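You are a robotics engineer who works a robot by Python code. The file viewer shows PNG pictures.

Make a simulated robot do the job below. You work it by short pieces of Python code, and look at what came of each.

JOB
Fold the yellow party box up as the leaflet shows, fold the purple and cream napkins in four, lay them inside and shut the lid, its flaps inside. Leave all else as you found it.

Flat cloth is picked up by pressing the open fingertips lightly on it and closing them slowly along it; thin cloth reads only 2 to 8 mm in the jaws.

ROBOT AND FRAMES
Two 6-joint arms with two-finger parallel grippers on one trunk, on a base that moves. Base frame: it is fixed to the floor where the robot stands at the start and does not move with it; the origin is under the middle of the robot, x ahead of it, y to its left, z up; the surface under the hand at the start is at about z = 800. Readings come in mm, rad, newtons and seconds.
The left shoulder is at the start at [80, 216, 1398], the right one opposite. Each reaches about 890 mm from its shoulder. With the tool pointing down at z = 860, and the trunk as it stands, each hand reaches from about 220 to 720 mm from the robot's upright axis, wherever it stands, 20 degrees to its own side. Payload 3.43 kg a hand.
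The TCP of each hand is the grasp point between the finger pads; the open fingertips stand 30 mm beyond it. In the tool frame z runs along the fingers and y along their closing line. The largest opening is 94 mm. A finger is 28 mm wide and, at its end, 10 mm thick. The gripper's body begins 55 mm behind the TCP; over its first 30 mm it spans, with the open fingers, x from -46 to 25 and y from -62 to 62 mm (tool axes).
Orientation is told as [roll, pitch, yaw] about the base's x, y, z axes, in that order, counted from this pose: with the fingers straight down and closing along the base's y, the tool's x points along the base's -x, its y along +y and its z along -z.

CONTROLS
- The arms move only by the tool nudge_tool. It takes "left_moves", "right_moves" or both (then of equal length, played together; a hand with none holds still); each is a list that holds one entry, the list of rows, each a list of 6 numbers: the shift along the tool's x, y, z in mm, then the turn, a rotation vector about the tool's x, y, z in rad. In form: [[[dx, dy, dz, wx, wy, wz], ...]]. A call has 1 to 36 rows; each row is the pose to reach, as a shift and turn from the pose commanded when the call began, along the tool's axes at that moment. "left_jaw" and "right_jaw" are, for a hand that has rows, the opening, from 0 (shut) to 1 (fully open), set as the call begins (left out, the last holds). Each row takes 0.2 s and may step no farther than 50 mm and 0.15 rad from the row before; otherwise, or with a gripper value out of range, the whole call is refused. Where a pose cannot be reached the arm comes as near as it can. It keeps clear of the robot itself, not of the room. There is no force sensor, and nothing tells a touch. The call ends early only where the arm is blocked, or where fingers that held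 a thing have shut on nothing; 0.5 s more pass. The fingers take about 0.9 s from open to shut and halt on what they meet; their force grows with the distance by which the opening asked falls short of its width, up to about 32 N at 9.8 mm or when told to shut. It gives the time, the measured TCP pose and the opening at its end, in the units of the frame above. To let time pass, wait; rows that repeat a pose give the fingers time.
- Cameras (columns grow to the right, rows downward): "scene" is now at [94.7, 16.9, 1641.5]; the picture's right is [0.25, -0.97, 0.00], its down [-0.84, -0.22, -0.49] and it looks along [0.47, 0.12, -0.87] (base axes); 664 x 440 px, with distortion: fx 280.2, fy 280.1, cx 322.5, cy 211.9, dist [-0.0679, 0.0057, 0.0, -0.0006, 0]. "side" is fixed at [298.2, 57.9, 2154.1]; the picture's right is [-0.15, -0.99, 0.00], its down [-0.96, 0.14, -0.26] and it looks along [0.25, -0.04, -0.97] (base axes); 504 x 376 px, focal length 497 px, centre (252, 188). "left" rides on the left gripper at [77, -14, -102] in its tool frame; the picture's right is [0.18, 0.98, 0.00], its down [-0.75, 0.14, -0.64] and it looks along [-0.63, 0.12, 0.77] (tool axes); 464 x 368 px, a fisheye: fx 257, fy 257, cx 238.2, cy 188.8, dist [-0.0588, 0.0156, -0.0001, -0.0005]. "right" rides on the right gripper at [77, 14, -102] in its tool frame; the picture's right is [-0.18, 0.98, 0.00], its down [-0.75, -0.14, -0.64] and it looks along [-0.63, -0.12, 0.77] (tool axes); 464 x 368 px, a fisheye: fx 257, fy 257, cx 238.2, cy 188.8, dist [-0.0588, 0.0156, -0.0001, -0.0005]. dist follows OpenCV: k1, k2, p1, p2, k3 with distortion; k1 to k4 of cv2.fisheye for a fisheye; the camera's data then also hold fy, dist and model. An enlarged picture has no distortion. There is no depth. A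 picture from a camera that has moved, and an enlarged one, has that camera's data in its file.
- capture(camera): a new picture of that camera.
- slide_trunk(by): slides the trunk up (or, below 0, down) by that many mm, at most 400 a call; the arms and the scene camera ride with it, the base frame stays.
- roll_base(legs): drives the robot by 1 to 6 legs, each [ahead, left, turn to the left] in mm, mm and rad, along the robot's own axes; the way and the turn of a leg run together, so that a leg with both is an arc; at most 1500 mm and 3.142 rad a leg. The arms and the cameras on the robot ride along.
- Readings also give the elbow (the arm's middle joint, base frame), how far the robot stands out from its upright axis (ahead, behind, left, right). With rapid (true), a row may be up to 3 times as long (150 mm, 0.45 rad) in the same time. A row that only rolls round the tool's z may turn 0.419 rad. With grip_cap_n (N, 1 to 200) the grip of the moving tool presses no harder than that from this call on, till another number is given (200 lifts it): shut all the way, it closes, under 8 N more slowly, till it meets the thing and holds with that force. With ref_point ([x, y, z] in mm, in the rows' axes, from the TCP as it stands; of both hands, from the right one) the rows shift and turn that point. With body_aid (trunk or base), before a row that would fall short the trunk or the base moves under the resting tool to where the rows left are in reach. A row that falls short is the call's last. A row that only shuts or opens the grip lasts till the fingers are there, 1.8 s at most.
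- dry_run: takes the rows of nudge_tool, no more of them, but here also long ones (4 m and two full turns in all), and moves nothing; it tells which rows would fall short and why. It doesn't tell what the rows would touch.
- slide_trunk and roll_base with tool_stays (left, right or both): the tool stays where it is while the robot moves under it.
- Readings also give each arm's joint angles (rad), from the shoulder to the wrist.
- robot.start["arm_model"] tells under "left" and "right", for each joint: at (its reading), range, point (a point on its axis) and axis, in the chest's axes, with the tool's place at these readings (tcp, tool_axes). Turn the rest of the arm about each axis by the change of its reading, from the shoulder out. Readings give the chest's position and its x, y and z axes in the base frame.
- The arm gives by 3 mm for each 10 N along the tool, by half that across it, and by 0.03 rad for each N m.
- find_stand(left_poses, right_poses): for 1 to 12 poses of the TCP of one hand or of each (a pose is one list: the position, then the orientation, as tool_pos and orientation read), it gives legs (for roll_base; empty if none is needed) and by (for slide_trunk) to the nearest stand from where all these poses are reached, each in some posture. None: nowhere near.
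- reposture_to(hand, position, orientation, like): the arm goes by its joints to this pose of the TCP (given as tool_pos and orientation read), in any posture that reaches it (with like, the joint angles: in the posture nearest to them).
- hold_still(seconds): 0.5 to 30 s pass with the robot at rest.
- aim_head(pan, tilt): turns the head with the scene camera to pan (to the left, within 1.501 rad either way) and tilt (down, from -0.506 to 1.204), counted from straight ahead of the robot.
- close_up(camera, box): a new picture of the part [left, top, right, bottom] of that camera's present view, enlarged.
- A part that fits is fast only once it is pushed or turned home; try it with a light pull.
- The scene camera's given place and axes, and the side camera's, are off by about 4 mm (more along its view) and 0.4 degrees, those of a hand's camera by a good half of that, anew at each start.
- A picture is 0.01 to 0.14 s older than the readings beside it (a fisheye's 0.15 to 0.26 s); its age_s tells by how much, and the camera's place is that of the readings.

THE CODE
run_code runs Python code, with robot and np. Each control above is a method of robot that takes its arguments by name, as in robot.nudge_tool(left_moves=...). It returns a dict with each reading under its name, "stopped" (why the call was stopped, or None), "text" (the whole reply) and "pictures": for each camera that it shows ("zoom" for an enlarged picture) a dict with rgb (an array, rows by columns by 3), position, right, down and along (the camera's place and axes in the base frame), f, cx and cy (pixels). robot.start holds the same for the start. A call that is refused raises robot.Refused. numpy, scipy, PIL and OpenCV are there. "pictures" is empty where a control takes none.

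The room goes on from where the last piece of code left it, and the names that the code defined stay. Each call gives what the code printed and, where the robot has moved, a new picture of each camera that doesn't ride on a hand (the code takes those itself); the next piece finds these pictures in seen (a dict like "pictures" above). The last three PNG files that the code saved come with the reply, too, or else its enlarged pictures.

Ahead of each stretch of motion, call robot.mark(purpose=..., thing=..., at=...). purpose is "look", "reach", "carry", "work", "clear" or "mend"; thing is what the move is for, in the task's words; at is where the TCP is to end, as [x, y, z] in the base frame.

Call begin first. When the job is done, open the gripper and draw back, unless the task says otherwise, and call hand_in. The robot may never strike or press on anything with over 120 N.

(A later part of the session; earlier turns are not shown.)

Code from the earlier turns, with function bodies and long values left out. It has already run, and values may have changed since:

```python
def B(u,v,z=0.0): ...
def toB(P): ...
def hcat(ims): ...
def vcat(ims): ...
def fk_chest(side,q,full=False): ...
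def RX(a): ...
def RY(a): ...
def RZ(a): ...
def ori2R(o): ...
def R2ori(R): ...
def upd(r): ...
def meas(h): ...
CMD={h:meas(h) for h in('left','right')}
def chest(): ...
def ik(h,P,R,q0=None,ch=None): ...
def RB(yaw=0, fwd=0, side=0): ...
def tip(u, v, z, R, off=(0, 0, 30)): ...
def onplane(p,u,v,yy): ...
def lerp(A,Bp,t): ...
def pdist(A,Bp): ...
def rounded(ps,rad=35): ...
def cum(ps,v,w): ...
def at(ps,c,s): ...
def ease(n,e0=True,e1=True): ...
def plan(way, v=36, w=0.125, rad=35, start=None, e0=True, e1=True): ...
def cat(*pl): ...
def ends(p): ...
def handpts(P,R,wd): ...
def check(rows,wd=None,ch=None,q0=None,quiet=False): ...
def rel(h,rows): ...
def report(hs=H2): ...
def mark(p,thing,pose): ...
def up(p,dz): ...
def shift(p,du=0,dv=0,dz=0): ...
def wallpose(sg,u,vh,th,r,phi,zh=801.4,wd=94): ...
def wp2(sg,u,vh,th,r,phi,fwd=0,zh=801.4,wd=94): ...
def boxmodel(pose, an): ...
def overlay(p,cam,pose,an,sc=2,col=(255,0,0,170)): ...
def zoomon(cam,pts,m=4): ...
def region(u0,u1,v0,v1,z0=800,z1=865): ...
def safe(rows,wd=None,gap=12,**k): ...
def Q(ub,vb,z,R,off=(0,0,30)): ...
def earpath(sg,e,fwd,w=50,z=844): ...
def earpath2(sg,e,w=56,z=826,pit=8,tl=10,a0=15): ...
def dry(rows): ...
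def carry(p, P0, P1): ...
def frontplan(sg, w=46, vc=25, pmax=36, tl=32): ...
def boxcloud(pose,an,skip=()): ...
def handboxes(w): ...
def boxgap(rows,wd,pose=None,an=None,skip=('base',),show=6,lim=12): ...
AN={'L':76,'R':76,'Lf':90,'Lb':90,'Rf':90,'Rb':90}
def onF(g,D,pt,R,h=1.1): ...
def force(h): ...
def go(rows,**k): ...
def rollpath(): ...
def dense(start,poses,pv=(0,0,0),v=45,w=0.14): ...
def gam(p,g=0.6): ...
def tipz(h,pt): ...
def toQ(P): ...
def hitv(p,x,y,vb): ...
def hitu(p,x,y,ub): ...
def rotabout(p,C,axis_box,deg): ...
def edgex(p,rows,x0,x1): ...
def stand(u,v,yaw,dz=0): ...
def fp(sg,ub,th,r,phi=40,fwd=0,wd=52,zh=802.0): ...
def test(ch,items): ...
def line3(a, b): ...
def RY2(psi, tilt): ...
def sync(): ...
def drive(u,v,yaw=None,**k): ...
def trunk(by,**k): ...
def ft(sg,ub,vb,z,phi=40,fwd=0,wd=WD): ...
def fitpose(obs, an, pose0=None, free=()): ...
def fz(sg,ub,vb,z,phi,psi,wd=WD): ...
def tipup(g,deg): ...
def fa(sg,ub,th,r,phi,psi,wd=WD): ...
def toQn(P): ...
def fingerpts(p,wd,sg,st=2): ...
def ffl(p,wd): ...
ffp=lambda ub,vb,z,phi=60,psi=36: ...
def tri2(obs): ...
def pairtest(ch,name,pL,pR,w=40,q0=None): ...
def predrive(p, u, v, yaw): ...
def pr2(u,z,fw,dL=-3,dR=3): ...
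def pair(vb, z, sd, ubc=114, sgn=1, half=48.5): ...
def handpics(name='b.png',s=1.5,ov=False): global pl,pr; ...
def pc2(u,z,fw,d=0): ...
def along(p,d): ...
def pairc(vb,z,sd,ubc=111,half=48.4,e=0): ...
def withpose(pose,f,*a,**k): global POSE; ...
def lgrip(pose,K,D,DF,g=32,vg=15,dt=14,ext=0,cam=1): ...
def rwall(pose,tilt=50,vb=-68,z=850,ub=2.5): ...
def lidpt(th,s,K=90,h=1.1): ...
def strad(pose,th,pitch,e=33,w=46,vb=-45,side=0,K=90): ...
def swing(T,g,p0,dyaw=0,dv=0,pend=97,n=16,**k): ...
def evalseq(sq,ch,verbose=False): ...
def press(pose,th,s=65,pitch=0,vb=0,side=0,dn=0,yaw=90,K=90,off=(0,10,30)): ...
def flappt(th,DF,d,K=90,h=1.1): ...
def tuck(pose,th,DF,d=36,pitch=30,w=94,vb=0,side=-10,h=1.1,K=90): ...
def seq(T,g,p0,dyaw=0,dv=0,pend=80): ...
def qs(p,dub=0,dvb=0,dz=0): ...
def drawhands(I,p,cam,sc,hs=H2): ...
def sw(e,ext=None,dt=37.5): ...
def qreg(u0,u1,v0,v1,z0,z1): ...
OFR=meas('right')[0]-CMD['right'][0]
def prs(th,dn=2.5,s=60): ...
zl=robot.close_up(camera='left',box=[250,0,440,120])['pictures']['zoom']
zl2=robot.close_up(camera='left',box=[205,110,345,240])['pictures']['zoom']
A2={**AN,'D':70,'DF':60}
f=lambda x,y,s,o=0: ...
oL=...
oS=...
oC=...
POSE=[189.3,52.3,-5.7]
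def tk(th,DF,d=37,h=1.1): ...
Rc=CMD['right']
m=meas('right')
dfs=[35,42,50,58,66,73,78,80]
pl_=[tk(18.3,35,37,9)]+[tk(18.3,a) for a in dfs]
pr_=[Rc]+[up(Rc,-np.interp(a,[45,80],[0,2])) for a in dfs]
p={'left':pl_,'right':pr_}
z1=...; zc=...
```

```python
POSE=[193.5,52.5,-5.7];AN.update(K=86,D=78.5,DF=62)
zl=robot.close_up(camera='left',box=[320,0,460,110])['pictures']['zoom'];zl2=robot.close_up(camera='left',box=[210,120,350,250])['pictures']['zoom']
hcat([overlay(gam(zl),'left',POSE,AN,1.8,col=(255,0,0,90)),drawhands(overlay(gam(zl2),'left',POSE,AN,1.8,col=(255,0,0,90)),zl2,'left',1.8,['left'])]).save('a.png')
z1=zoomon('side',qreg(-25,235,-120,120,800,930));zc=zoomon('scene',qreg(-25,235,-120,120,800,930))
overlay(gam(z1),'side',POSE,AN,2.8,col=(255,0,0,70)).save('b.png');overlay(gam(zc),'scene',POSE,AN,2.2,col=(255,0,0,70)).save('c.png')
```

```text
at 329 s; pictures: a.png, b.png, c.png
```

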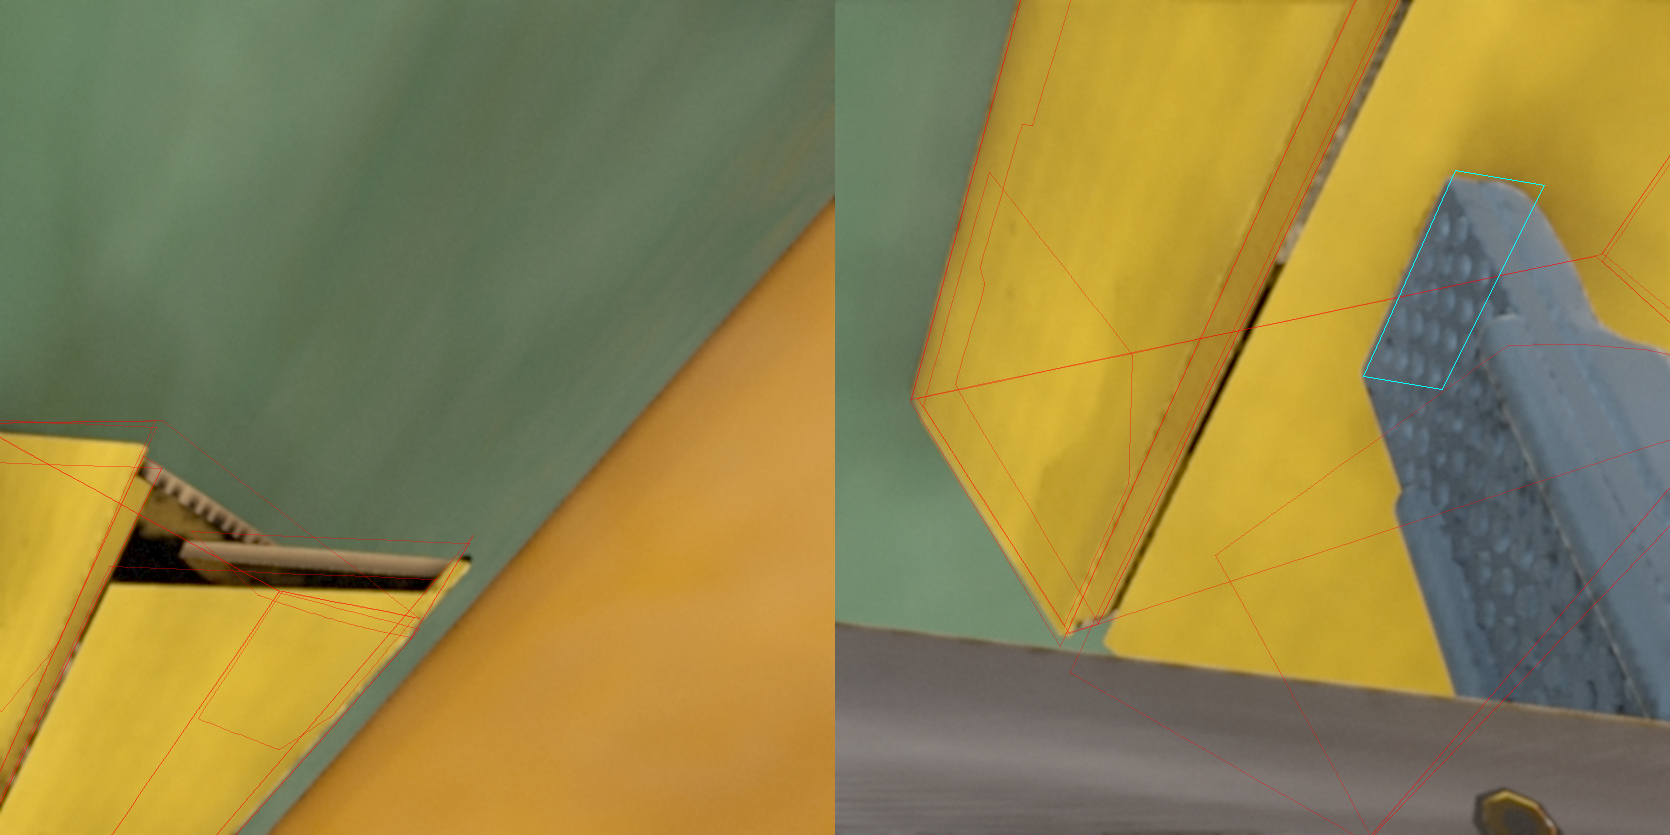

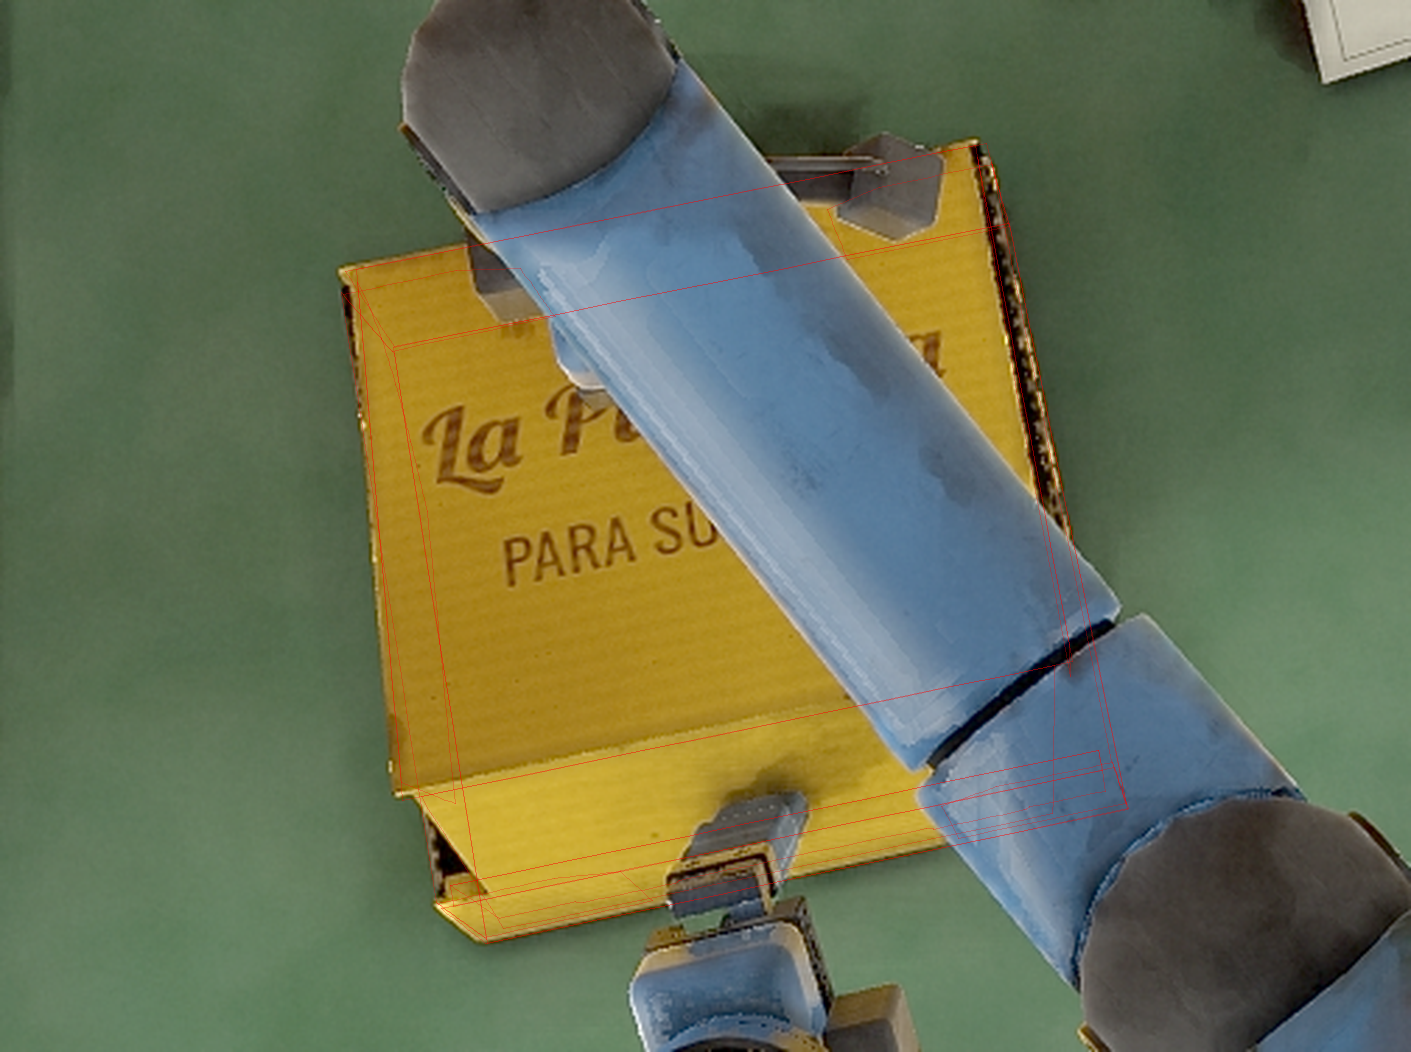

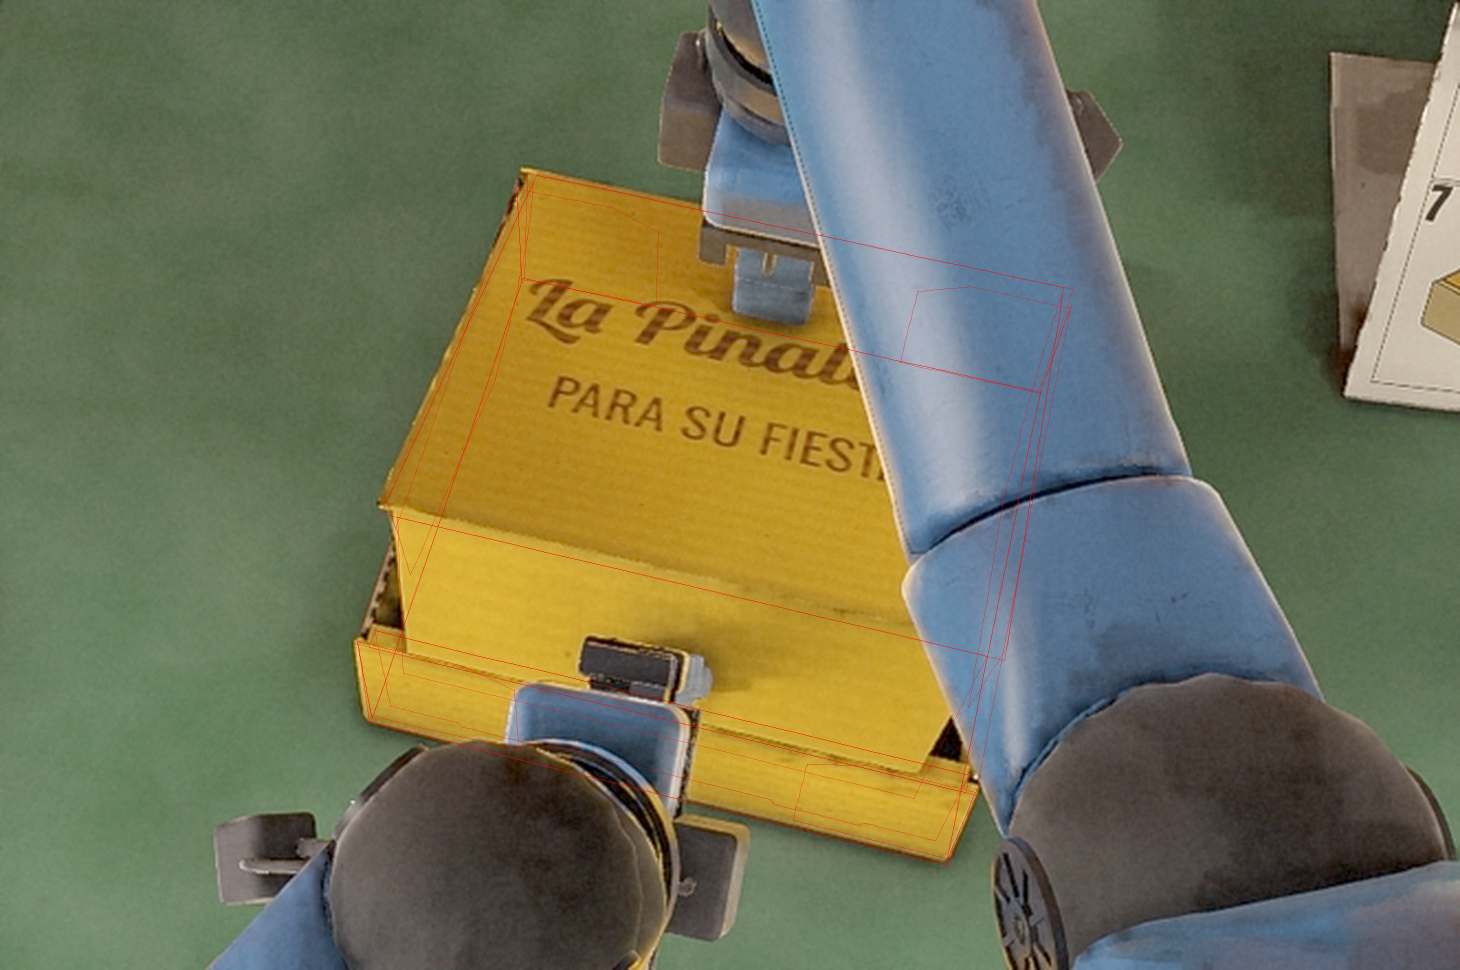

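```python
oL=[(zl,'left','D',2,*f(468,560,1.8)),(zl,'left','DF',3,*f(432,589,1.8)),(zl,'left','DF',2,*f(112,584,1.8)),(zl,'left','DL',6,*f(184,548,1.8)),(zl,'left','F',2,*f(146,446,1.8)),(zl2,'left','F',1,*f(1062,635,1.8,835)),(zl2,'left','F',0,*f(915,400,1.8,835)),(zl2,'left','DF',1,*f(1107,650,1.8,835))]
oS=[(z1,'side','D',2,*f(396,795,2.8)),(z1,'side','DF',3,*f(414,793,2.8)),(z1,'side','F',2,*f(436,905,2.8)),(z1,'side','K',2,*f(340,270,2.8)),(z1,'side','K',1,*f(980,143,2.8))]
oC=[(zc,'scene','D',2,*f(378,503,2.2)),(zc,'scene','DF',3,*f(393,509,2.2)),(zc,'scene','DF',2,*f(405,652,2.2)),(zc,'scene','DF',1,*f(920,770,2.2)),(zc,'scene','F',2,*f(356,640,2.2)),(zc,'scene','F',1,*f(978,787,2.2)),(zc,'scene','F',0,*f(947,857,2.2)),(zc,'scene','K',2,*f(520,170,2.2))]
fitpose(oL,AN,free=('K','D','DF'));fitpose(oS+oC,AN,free=('K','D','DF'));r=fitpose(oL+oS+oC,AN,free=('K','D','DF'))
POSE=r[:3];AN.update(K=r[3],D=r[4],DF=r[5]);th=180-r[3]-r[4];print(th)
m=meas('left');U=toQ(m[0]+m[1]@[0,53,29.7]);C=lidpt(th,212,r[3],0);print('U',U,'crease',C,'d',np.hypot(U[0]-C[0],U[2]-C[1]),'edge',flappt(th,r[5],54.5,r[3],0),'D',lidpt(th,0,r[3],0))
for pit,sd in((10,10),(15,12),(12,20),(18,15)):
    b=Q(229,0,848,RB(90,pit,sd),(0,10,30));print(pit,sd,ik('right',*b),ik('right',*qs(b,8,0,32))[1:])
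```

```text
fit [193.27  50.66  -4.89  81.95  82.66  66.95] res [1.3 0.7 0.3 2.1 1.  3.6 2.  0.5]
fit [195.59  53.24  -5.35  87.7   75.72  75.21] res [0.4 0.4 0.4 1.2 0.8 0.1 0.8 1.4 1.5 0.4 0.5 0.2 0.9]
fit [194.67  52.38  -5.26  86.03  77.99  72.82] res [3.1 2.7 2.1 4.  3.  2.9 1.5 1.9 1.2 1.2 1.6 0.3 1.8 1.7 1.6 2.6 2.4 1.3
 0.8 1.1 1.6]
15.980000000000004
U [ -2.48198604  -1.10408603 896.59916159] crease [ 21.58850312 923.11160843] d 35.809192756616376 edge [ -8.22184793 877.48713068] D [225.39636795 864.74762781]
10 10 (array([-0.37467703,  0.89437401,  0.        ,  0.59728622,  0.09896926,
       -1.26560397, -1.19319774]), 1.5684159213290425e-11, 0.562376216935328) (1.3878616587315308e-10, 0.6301911169560156)
15 12 (array([-0.37600825,  0.77428263,  0.        ,  0.81275268,  0.09425321,
       -1.26673566, -1.17416131]), 2.5509092406538343e-08, 0.740394338939746) (8.465154557915259e-09, 0.6628558586423361)
12 20 (array([-0.31945791,  0.77983198,  0.        ,  0.78152013,  0.26678374,
       -1.25297577, -1.2518448 ]), 2.876020922812002e-13, 0.7466101349983927) (3.9263934206131684e-13, 0.6764749786259325)
18 15 (array([-0.36629397,  0.70774294,  0.        ,  0.91820062,  0.12382513,
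       -1.23877857, -1.17357475]), 1.4047467042575351e-09, 0.7683514296587004) (1.3301402080936809e-11, 0.6915380439720502)
at 329 s; pictures: none, as the robot has not moved
```

```python
POSE=[195.0,52.6,-5.3];AN.update(K=86.8,D=77.2,DF=72)
RBk=RB(90,8,10)
def blk(ub,z=846):
    p=Q(ub,0,z,RBk,(0,9.5,30));return (p[0]-OFR,p[1])
p=plan({'right':[up(CMD['right'],10),blk(240,892),blk(239)]},v=28,rad=14)
safe(p,{'left':94,'right':0});boxgap(p,{'right':0},lim=15)
if dry(p):
    mark('reach','back wall of the yellow party box',blk(229))
    go(p);force('left')
    handpics('c.png',1.6,True)
    z1=zoomon('side',qreg(-25,245,-120,120,800,930));zc=zoomon('scene',qreg(-25,245,-120,120,800,930))
    hcat([overlay(z1,'side',POSE,AN,1.7,col=(255,0,0,70)),overlay(zc,'scene',POSE,AN,1.3,col=(255,0,0,70))]).save('b.png')
```

```text
rows 7 hand gap 125@0 arm gap 69@0 {'right': ('err 3.4 margin 0.18 dq 0.20 zmin 842', [-0.36, 1.08, 0.0, 0.22, 0.12, -1.09, -1.23])}
Traceback (most recent call last):
  File "code193", line 7, in <module>
    safe(p,{'left':94,'right':0});boxgap(p,{'right':0},lim=15)
    ~~~~^^^^^^^^^^^^^^^^^^^^^^^^^
  File "code24", line 10, in safe
    assert all(float(x)<1.5 for x in re.findall(r'err ([\d.]+)',s)),'reach'
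           ~~~^^^^^^^^^^^^^^^^^^^^^^^^^^^^^^^^^^^^^^^^^^^^^^^^^^^^^
AssertionError: reach
at 329 s; pictures: none, as the robot has not moved
```

```python
RBk=RB(90,13,12)
p=plan({'right':[(up(CMD['right'],10)[0],lerp(CMD['right'],blk(239),.15)[1]),blk(240,888),blk(240)]},v=28,rad=14)
safe(p,{'left':94,'right':0});boxgap(p,{'right':0},lim=15)
if dry(p):
    mark('reach','back wall of the yellow party box',blk(230))
    go(p);force('left')
    handpics('c.png',1.6,True)
    z1=zoomon('side',qreg(-25,245,-120,120,800,930));zc=zoomon('scene',qreg(-25,245,-120,120,800,930))
    hcat([overlay(z1,'side',POSE,AN,1.7,col=(255,0,0,70)),overlay(zc,'scene',POSE,AN,1.3,col=(255,0,0,70))]).save('b.png')
```

```text
rows 7 hand gap 123@0 arm gap 69@0 {'right': ('err 0.0 margin 0.33 dq 0.12 zmin 841', [-0.36, 0.88, 0.0, 0.61, 0.12, -1.2, -1.2])}
 boxgap right ['0:8 tip/D', '1:13 tip/D', '4:14 tip/D', '5:6 finger/D', '6:4 finger/D']
dry: every row is in reach
t 331.0
  right TCP(box) [435.9  23.4 876.5] off cmd [-0.7  1.3  1.5] rot [ 0.007 -0.002  0.005] w 0.0
  left force on tool (box axes) [-5. -4. -5.] torque [ 0.06 -0.05 -0.08]
at 331 s; pictures: scene, side, c.png, b.png
```

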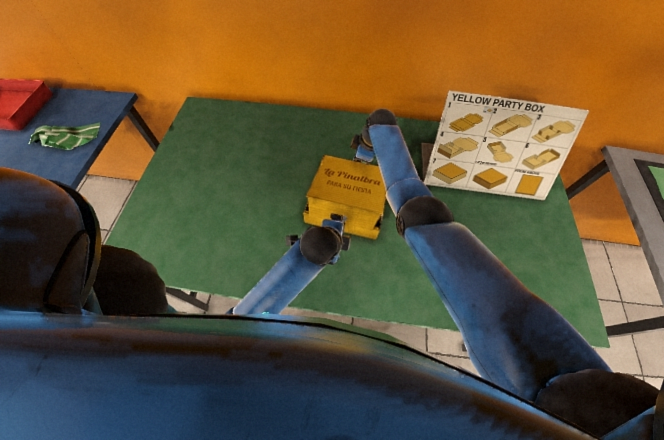

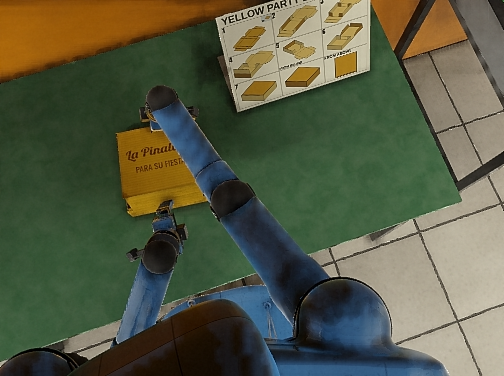

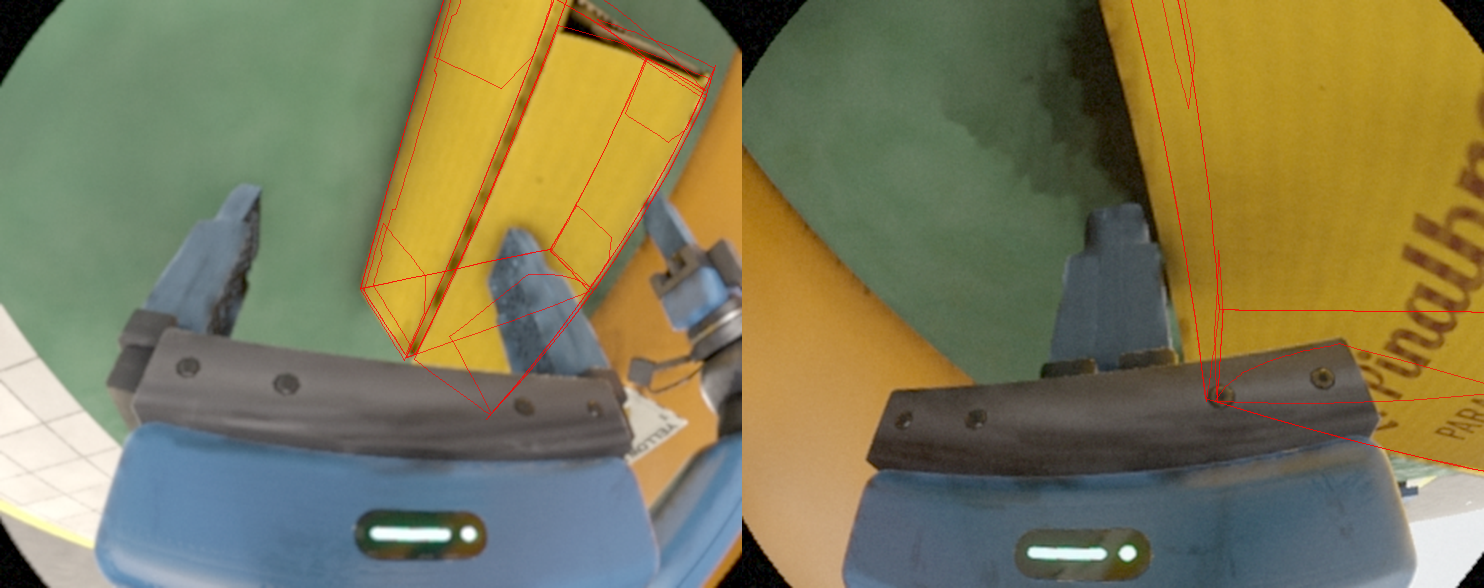

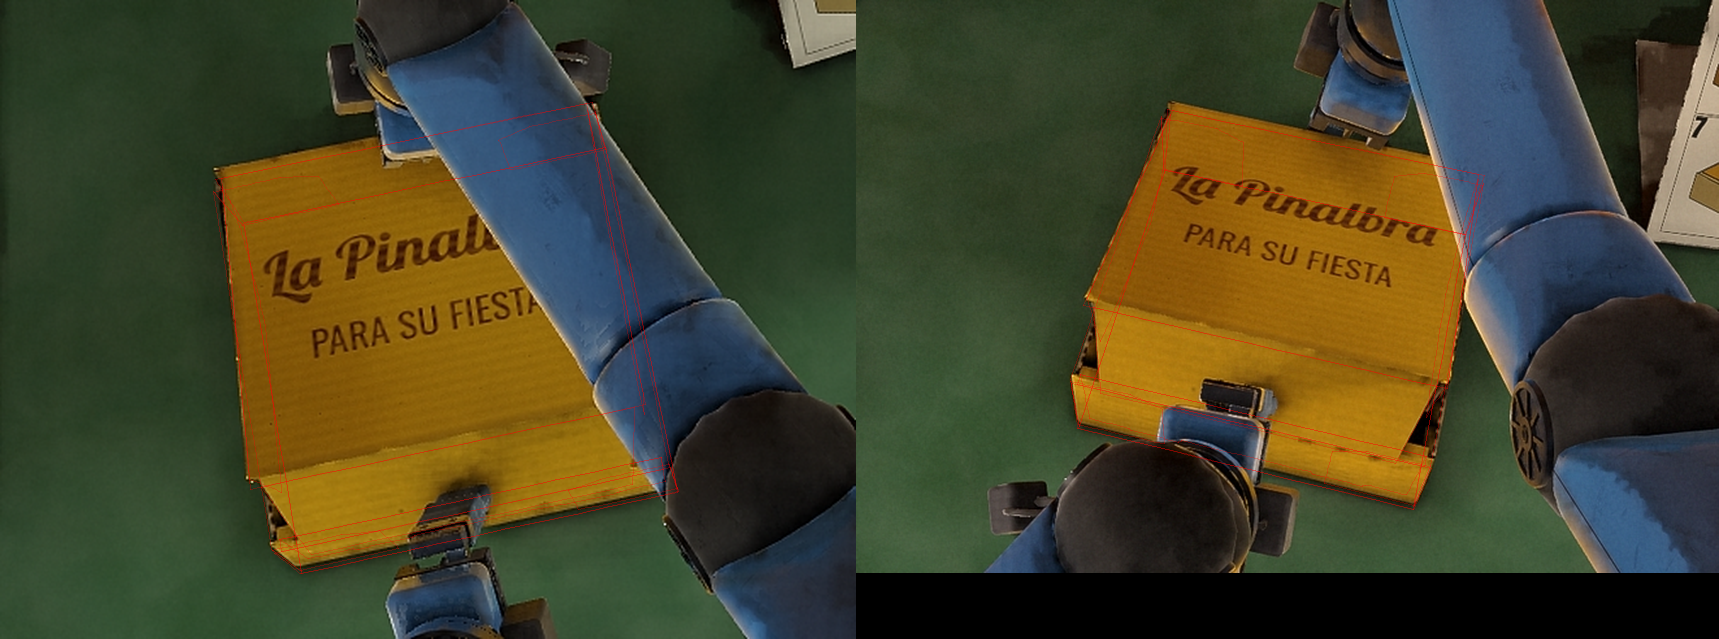

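```python
POSE=[198.0,52.5,-5.3];AN.update(K=86.8,D=77.6,DF=69)
zr=robot.close_up(camera='right',box=[190,90,310,230])['pictures']['zoom'];zl=robot.close_up(camera='left',box=[370,90,450,170])['pictures']['zoom']
hcat([drawhands(overlay(gam(zr),'right',POSE,AN,1.8,col=(255,0,0,90)),zr,'right',1.8,['right']),drawhands(overlay(gam(zl),'left',POSE,AN,1.8,col=(255,0,0,90)),zl,'left',1.8,['right'])]).save('a.png')
z1=zoomon('side',qreg(-25,235,-120,120,800,930));zc=zoomon('scene',qreg(-25,235,-120,120,800,930))
overlay(gam(z1),'side',POSE,AN,2.8,col=(255,0,0,70)).save('b.png');overlay(gam(zc),'scene',POSE,AN,2.2,col=(255,0,0,70)).save('c.png')
m=meas('right');print(toQ(m[0]+m[1]@[0,9.5,30]),toQ(m[0]+m[1]@[0,10,10]))
```

```text
[237.06361757  -0.30742437 845.85568431] [232.06063678  -4.48662985 864.7700816 ]
at 331 s; pictures: a.png, b.png, c.png
```

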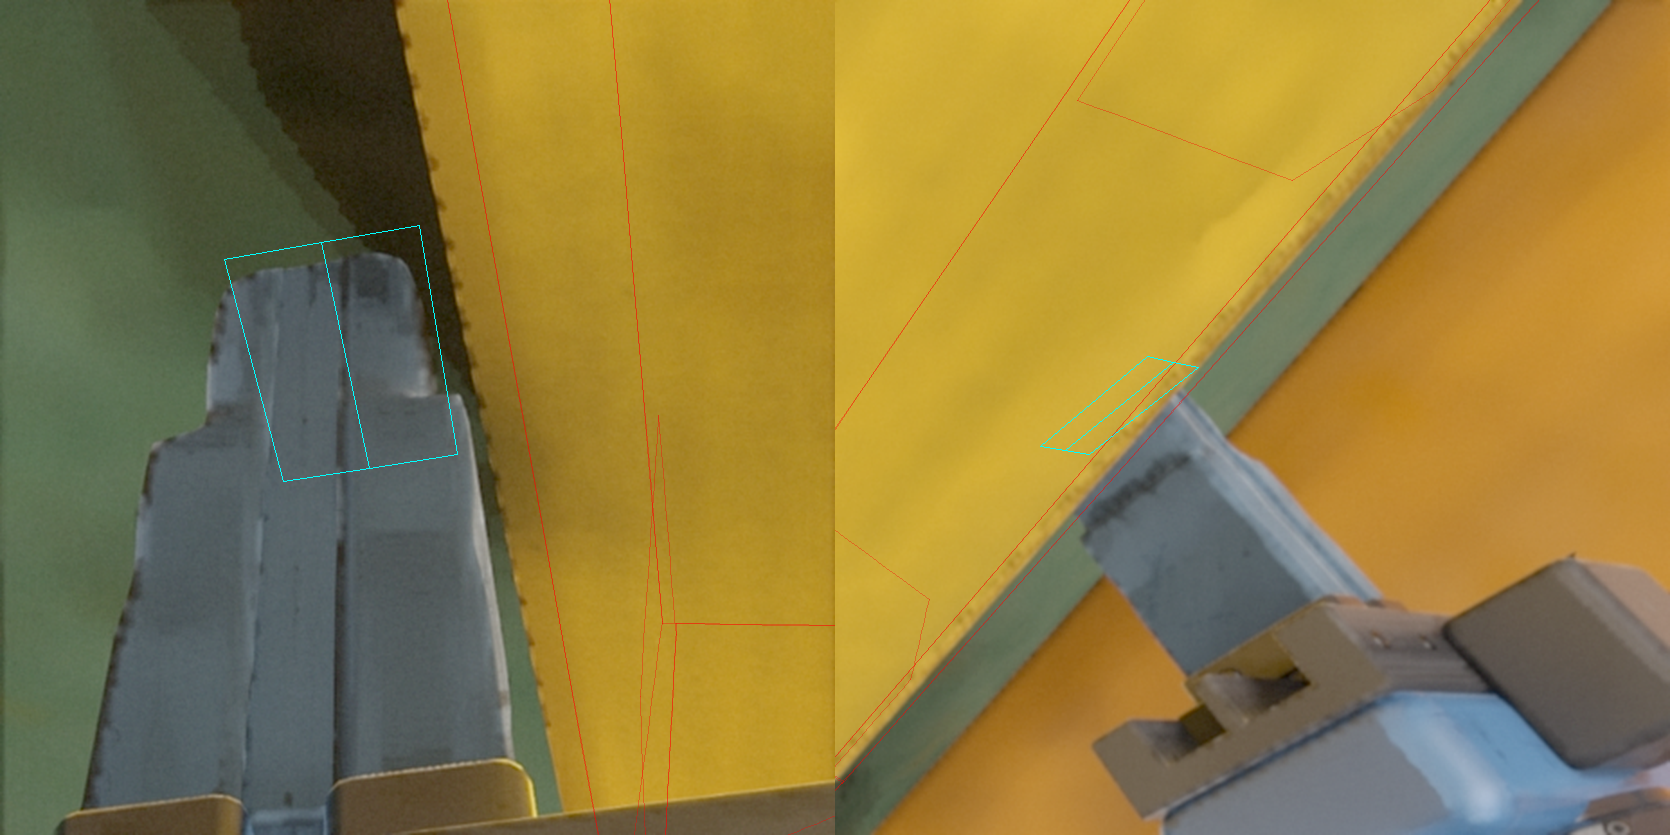

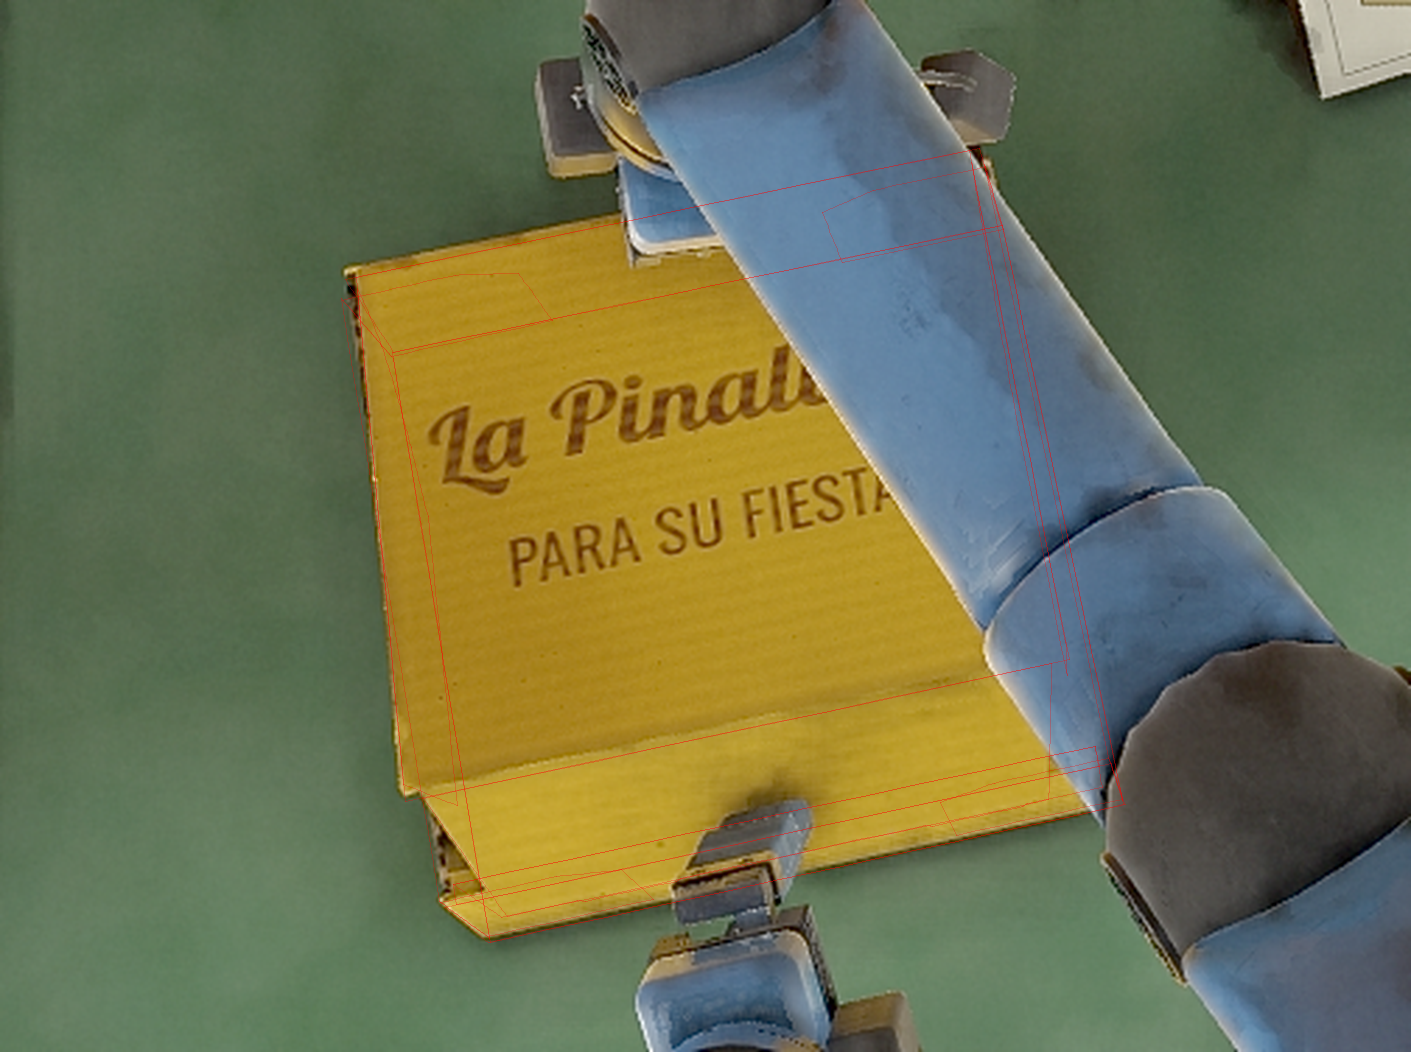

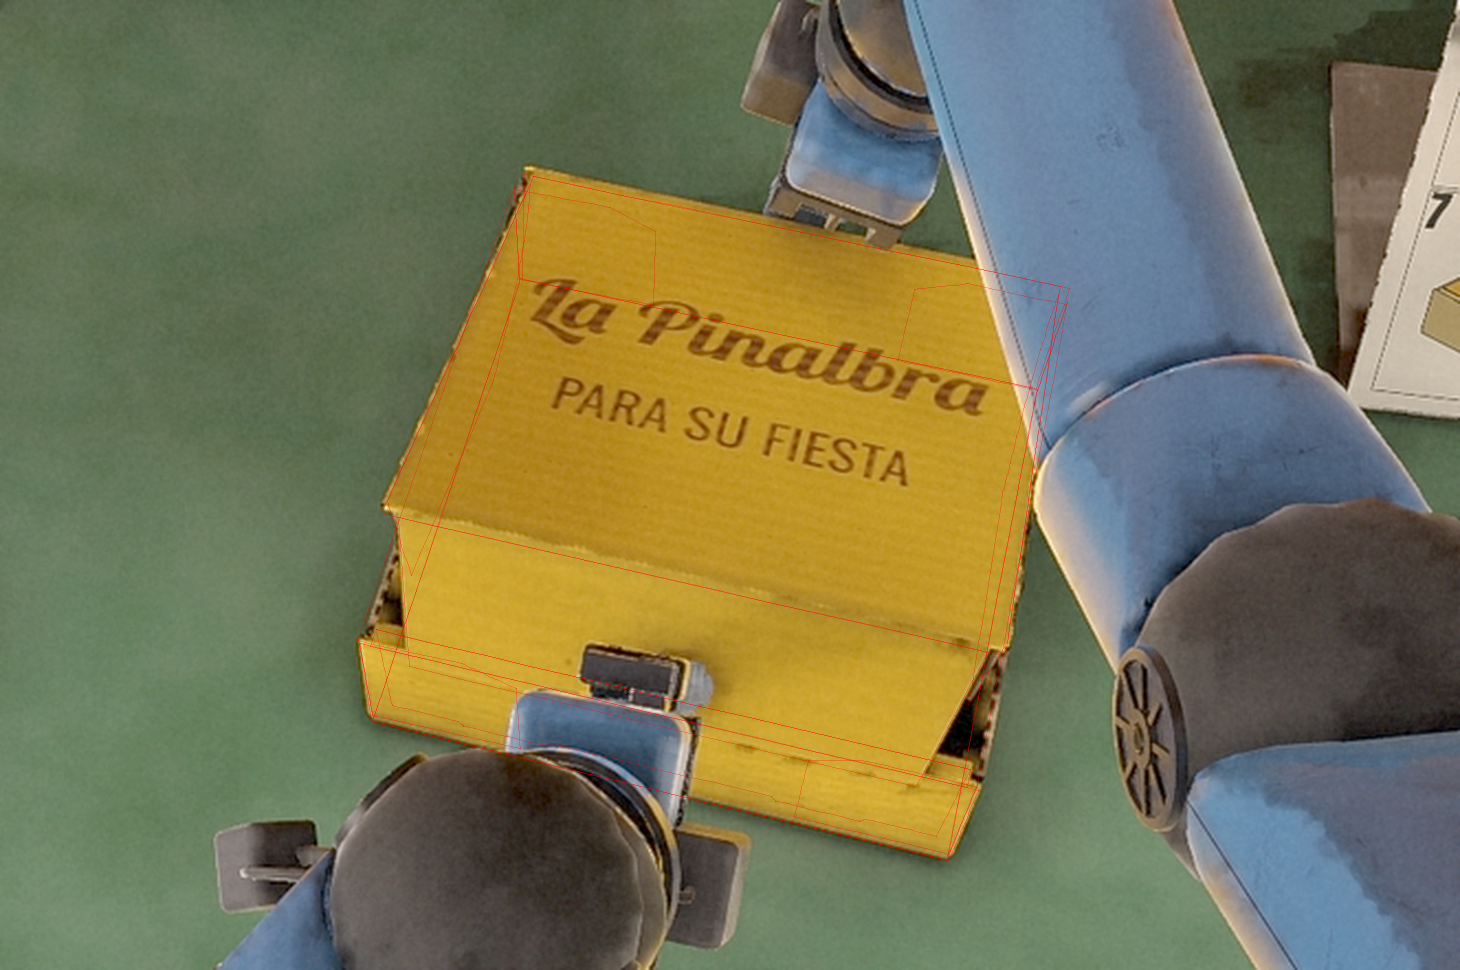

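```python
POSE=[198.3,52.5,-5.4];KK=86.3;AN.update(K=KK,D=77.7,DF=69)
def tk(th,DF,d=37,h=1.1):
    u,z=flappt(th,DF,d,KK,h);return Q(u,0,z,RB(-90,30,-6),(0,54.5,29.3))
for DF in(66,68,70):
    for d in(36,38):print(DF,d,(toQ(CMD['left'][0])-toQ(tk(16,DF,d)[0])).round(1))
Lc=CMD['left'];Rc=CMD['right'];Rb=qs(Rc,-4.5,0,2)
stp=[(16.5,69),(17.2,72),(17.6,77),(17.7,83),(17.6,89),(17.4,94),(17.1,98),(16.8,101),(16.7,102)]
p={'left':[tk(*s,37) for s in stp],'right':[lerp(Rc,Rb,.6)]+[Rb]*8}
for s in stp:print(s,flappt(*s,54.5,KK,1.1).round(1))
safe(p,{'left':94,'right':0})
if dry(p):
    mark('work','front flap of the lid',p['left'][-1])
    go(p);force('left');print('right off',(toQ(meas('right')[0])-toQ(CMD['right'][0])).round(1))
    AN.update(D=180-KK-16.7,DF=101)
    handpics('c.png',1.6,True)
    z1=zoomon('side',qreg(-25,235,-120,120,800,930));zc=zoomon('scene',qreg(-25,235,-120,120,800,930))
    overlay(gam(z1),'side',POSE,AN,2.8,col=(255,0,0,70)).save('b.png');overlay(gam(zc),'scene',POSE,AN,2.2,col=(255,0,0,70)).save('a.png')
```

```text
66 36 [-1.5 -0.8  2.4]
66 38 [-0.2 -0.8  4. ]
68 36 [-2.4 -0.8  3.2]
68 38 [-1.2 -0.8  4.8]
70 36 [-3.4 -0.8  4. ]
70 38 [-2.3 -0.8  5.7]
(16.5, 69) [-12.2 882.4]
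(17.2, 72) [ -9.7 883.6]
(17.6, 77) [ -5.7 882.5]
(17.7, 83) [ -0.6 880.2]
(17.6, 89) [  4.6 877.6]
(17.4, 94) [  9.1 875.4]
(17.1, 98) [ 12.8 873.5]
(16.8, 101) [ 15.5 871.9]
(16.7, 102) [ 16.5 871.5]
rows 9 hand gap 145@8 arm gap 93@3 {'left': ('err 0.0 margin 0.35 dq 0.01 zmin 831', [-0.54, -0.19, 0.0, 2.16, -0.18, -1.47, -1.04]), 'right': ('err 0.0 margin 0.61 dq 0.02 zmin 843', [-0.36, 0.85, 0.0, 0.67, 0.11, -1.23, -1.2])}
dry: every row is in reach
t 333.1
  left TCP(box) [154.   56.4 887. ] off cmd [-0.6 -0.  -0. ] rot [ 0.002 -0.003  0.001] w 93.7
  right TCP(box) [432.3  23.7 878.2] off cmd [0.2 1.1 1.2] rot [ 0.007 -0.003  0.007] w 0.0
  left force on tool (box axes) [-3. -1. -1.] torque [ 0.06 -0.11  0.05]
right off [0.  1.1 1.2]
at 333 s; pictures: scene, side, c.png, b.png, a.png
```

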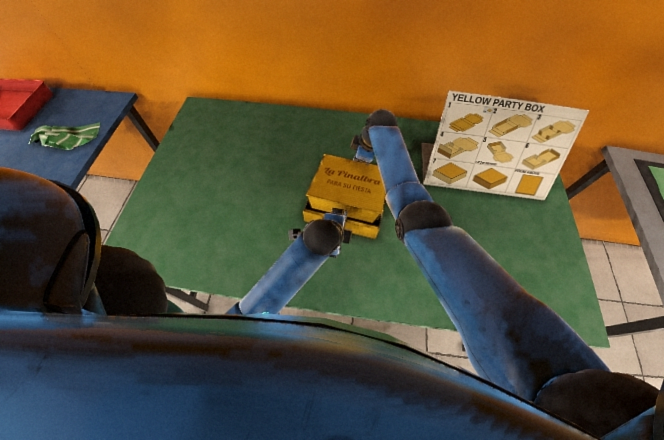

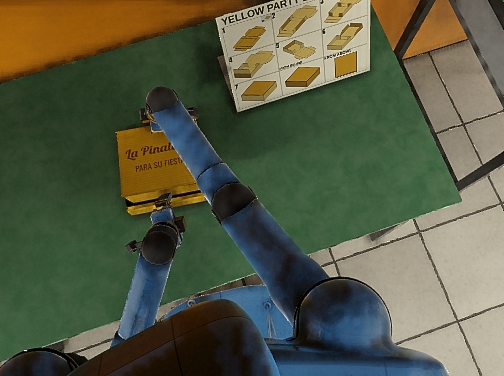

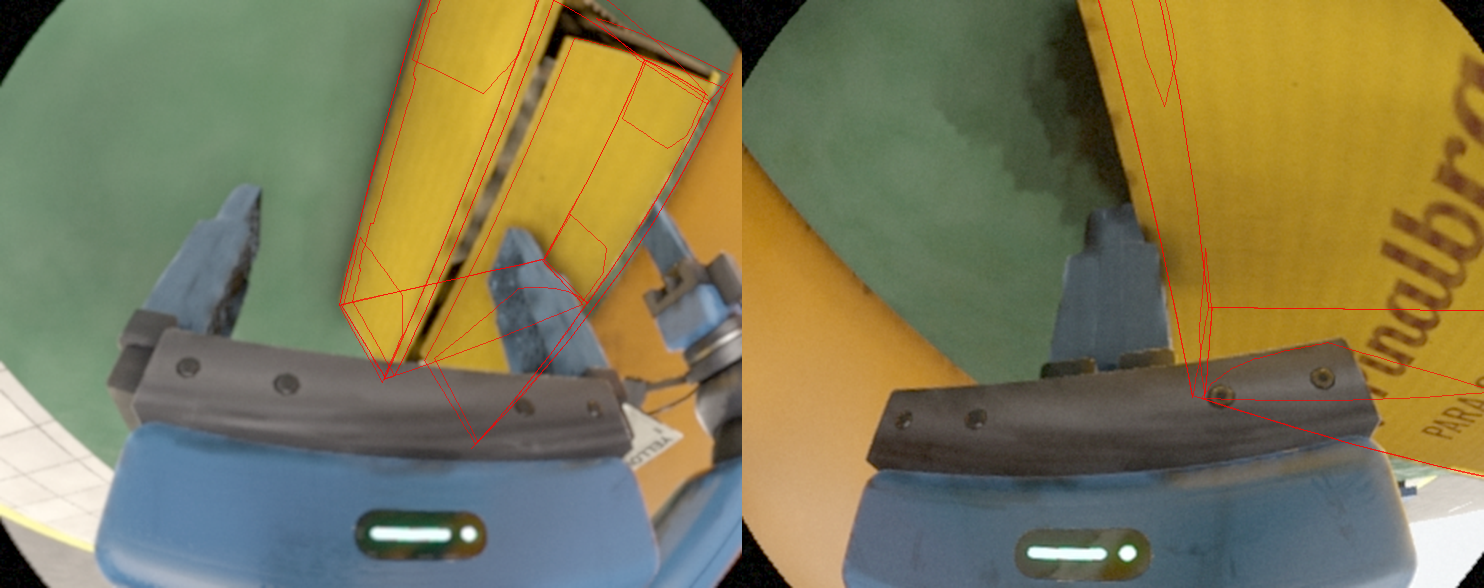

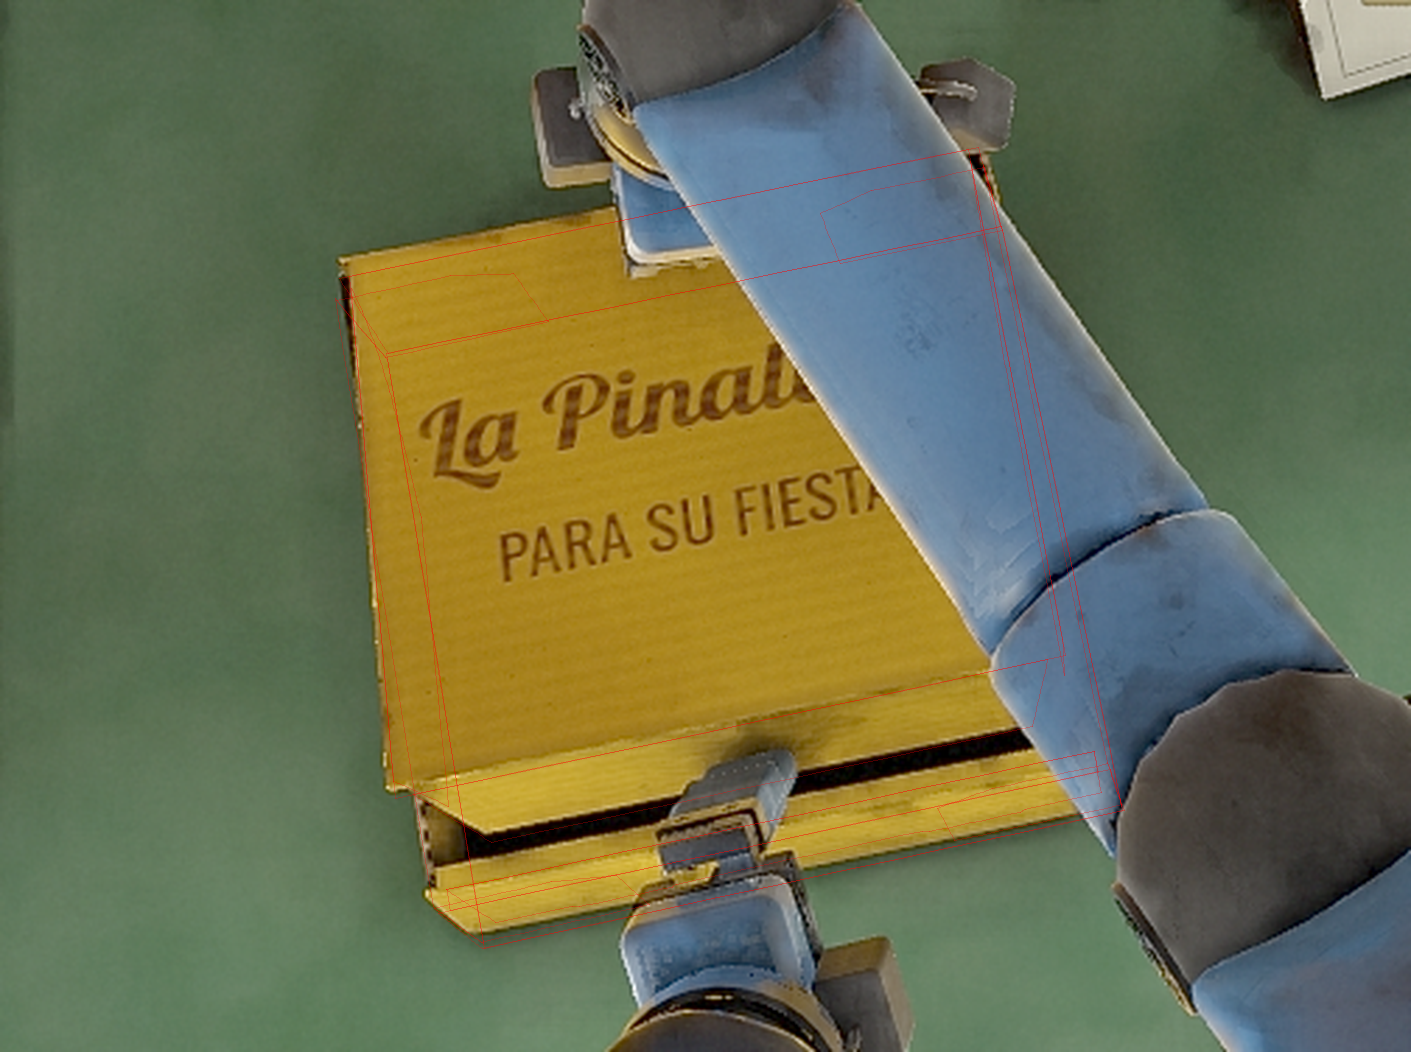

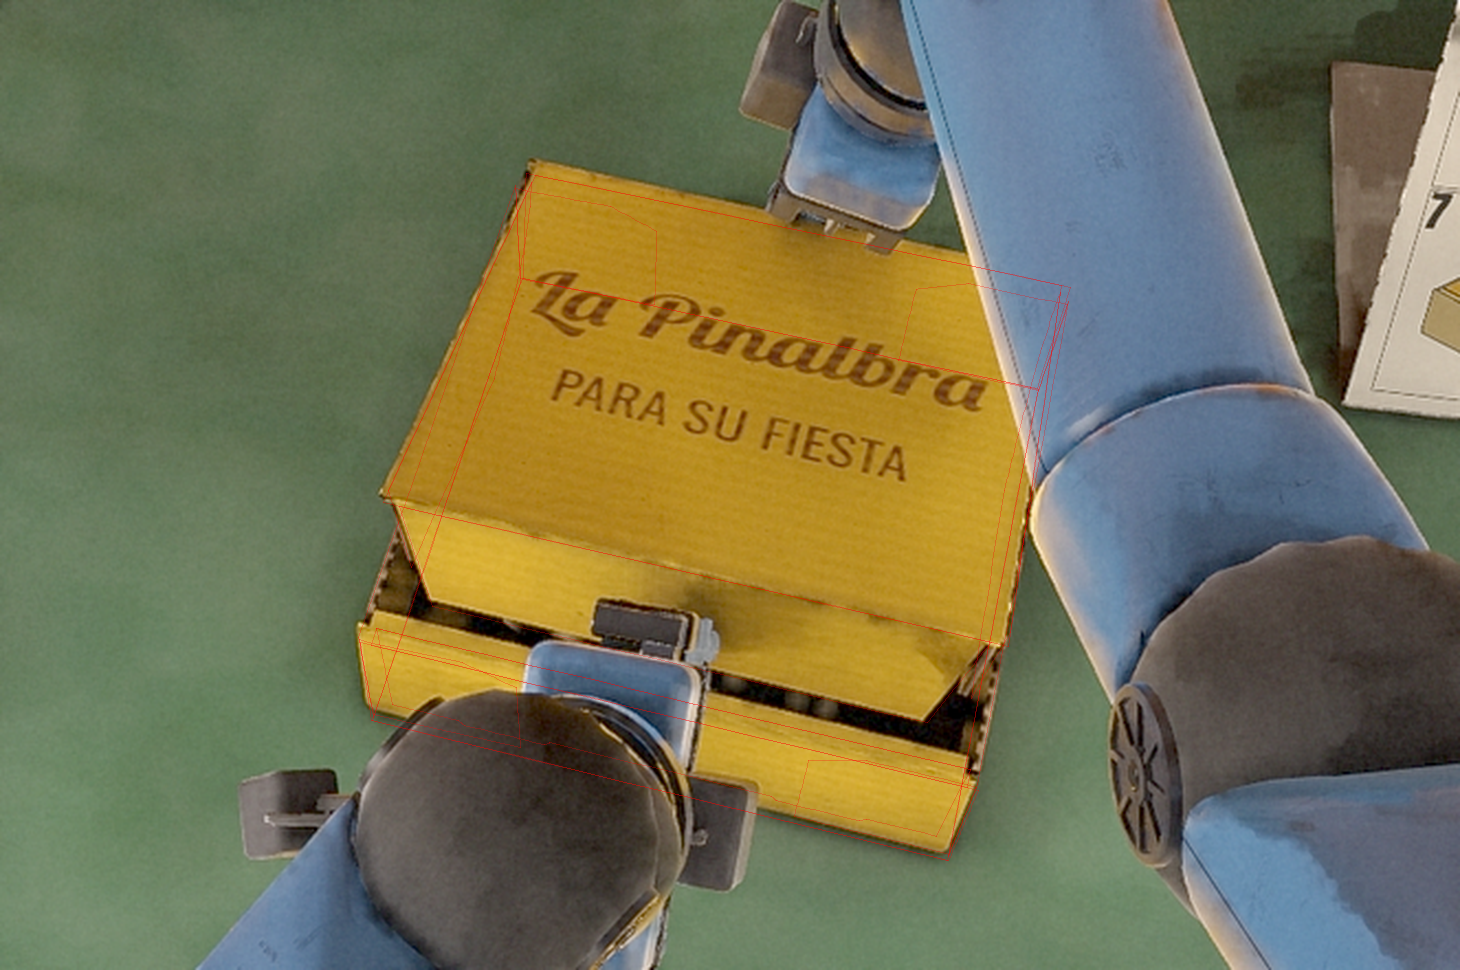

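```python
m=meas('left');print('inner corner',toQ(m[0]+m[1]@[0,47,30]).round(1),'low',toQ(m[0]+m[1]@[-14,47,30]).round(1),toQ(m[0]+m[1]@[14,47,30]).round(1))
Lc=CMD['left'];p={'left':[qs(Lc,-0.4*t,0,-14.5*t) for t in ease(5,True,True)[0]]}
mark('work','front flap of the lid',p['left'][-1])
go(p);force('left');print('right off',(toQ(meas('right')[0])-toQ(CMD['right'][0])).round(1))
POSE=[202.3,53.5,-5.6];AN.update(D=180-KK-12.8,DF=100)
handpics('c.png',1.6,False)
z1=zoomon('side',qreg(-25,235,-120,120,800,930));zc=zoomon('scene',qreg(-25,235,-120,120,800,930))
overlay(gam(z1),'side',POSE,AN,2.8,col=(255,0,0,70)).save('b.png');overlay(gam(zc),'scene',POSE,AN,2.2,col=(255,0,0,70)).save('a.png')
```

```text
inner corner [ 11.2  -0.4 884.7] low [ 11.2 -14.4 886.2] [ 11.2  13.5 883.3]
t 334.4
  left TCP(box) [153.5  56.5 871.9] off cmd [-0.7  0.  -0.6] rot [ 0.002 -0.003  0.001] w 93.7
  left force on tool (box axes) [-5. -0. -4.] torque [ 0.06 -0.11  0.05]
right off [0.2 1.2 1.3]
at 334 s; pictures: scene, side, c.png, b.png, a.png
```

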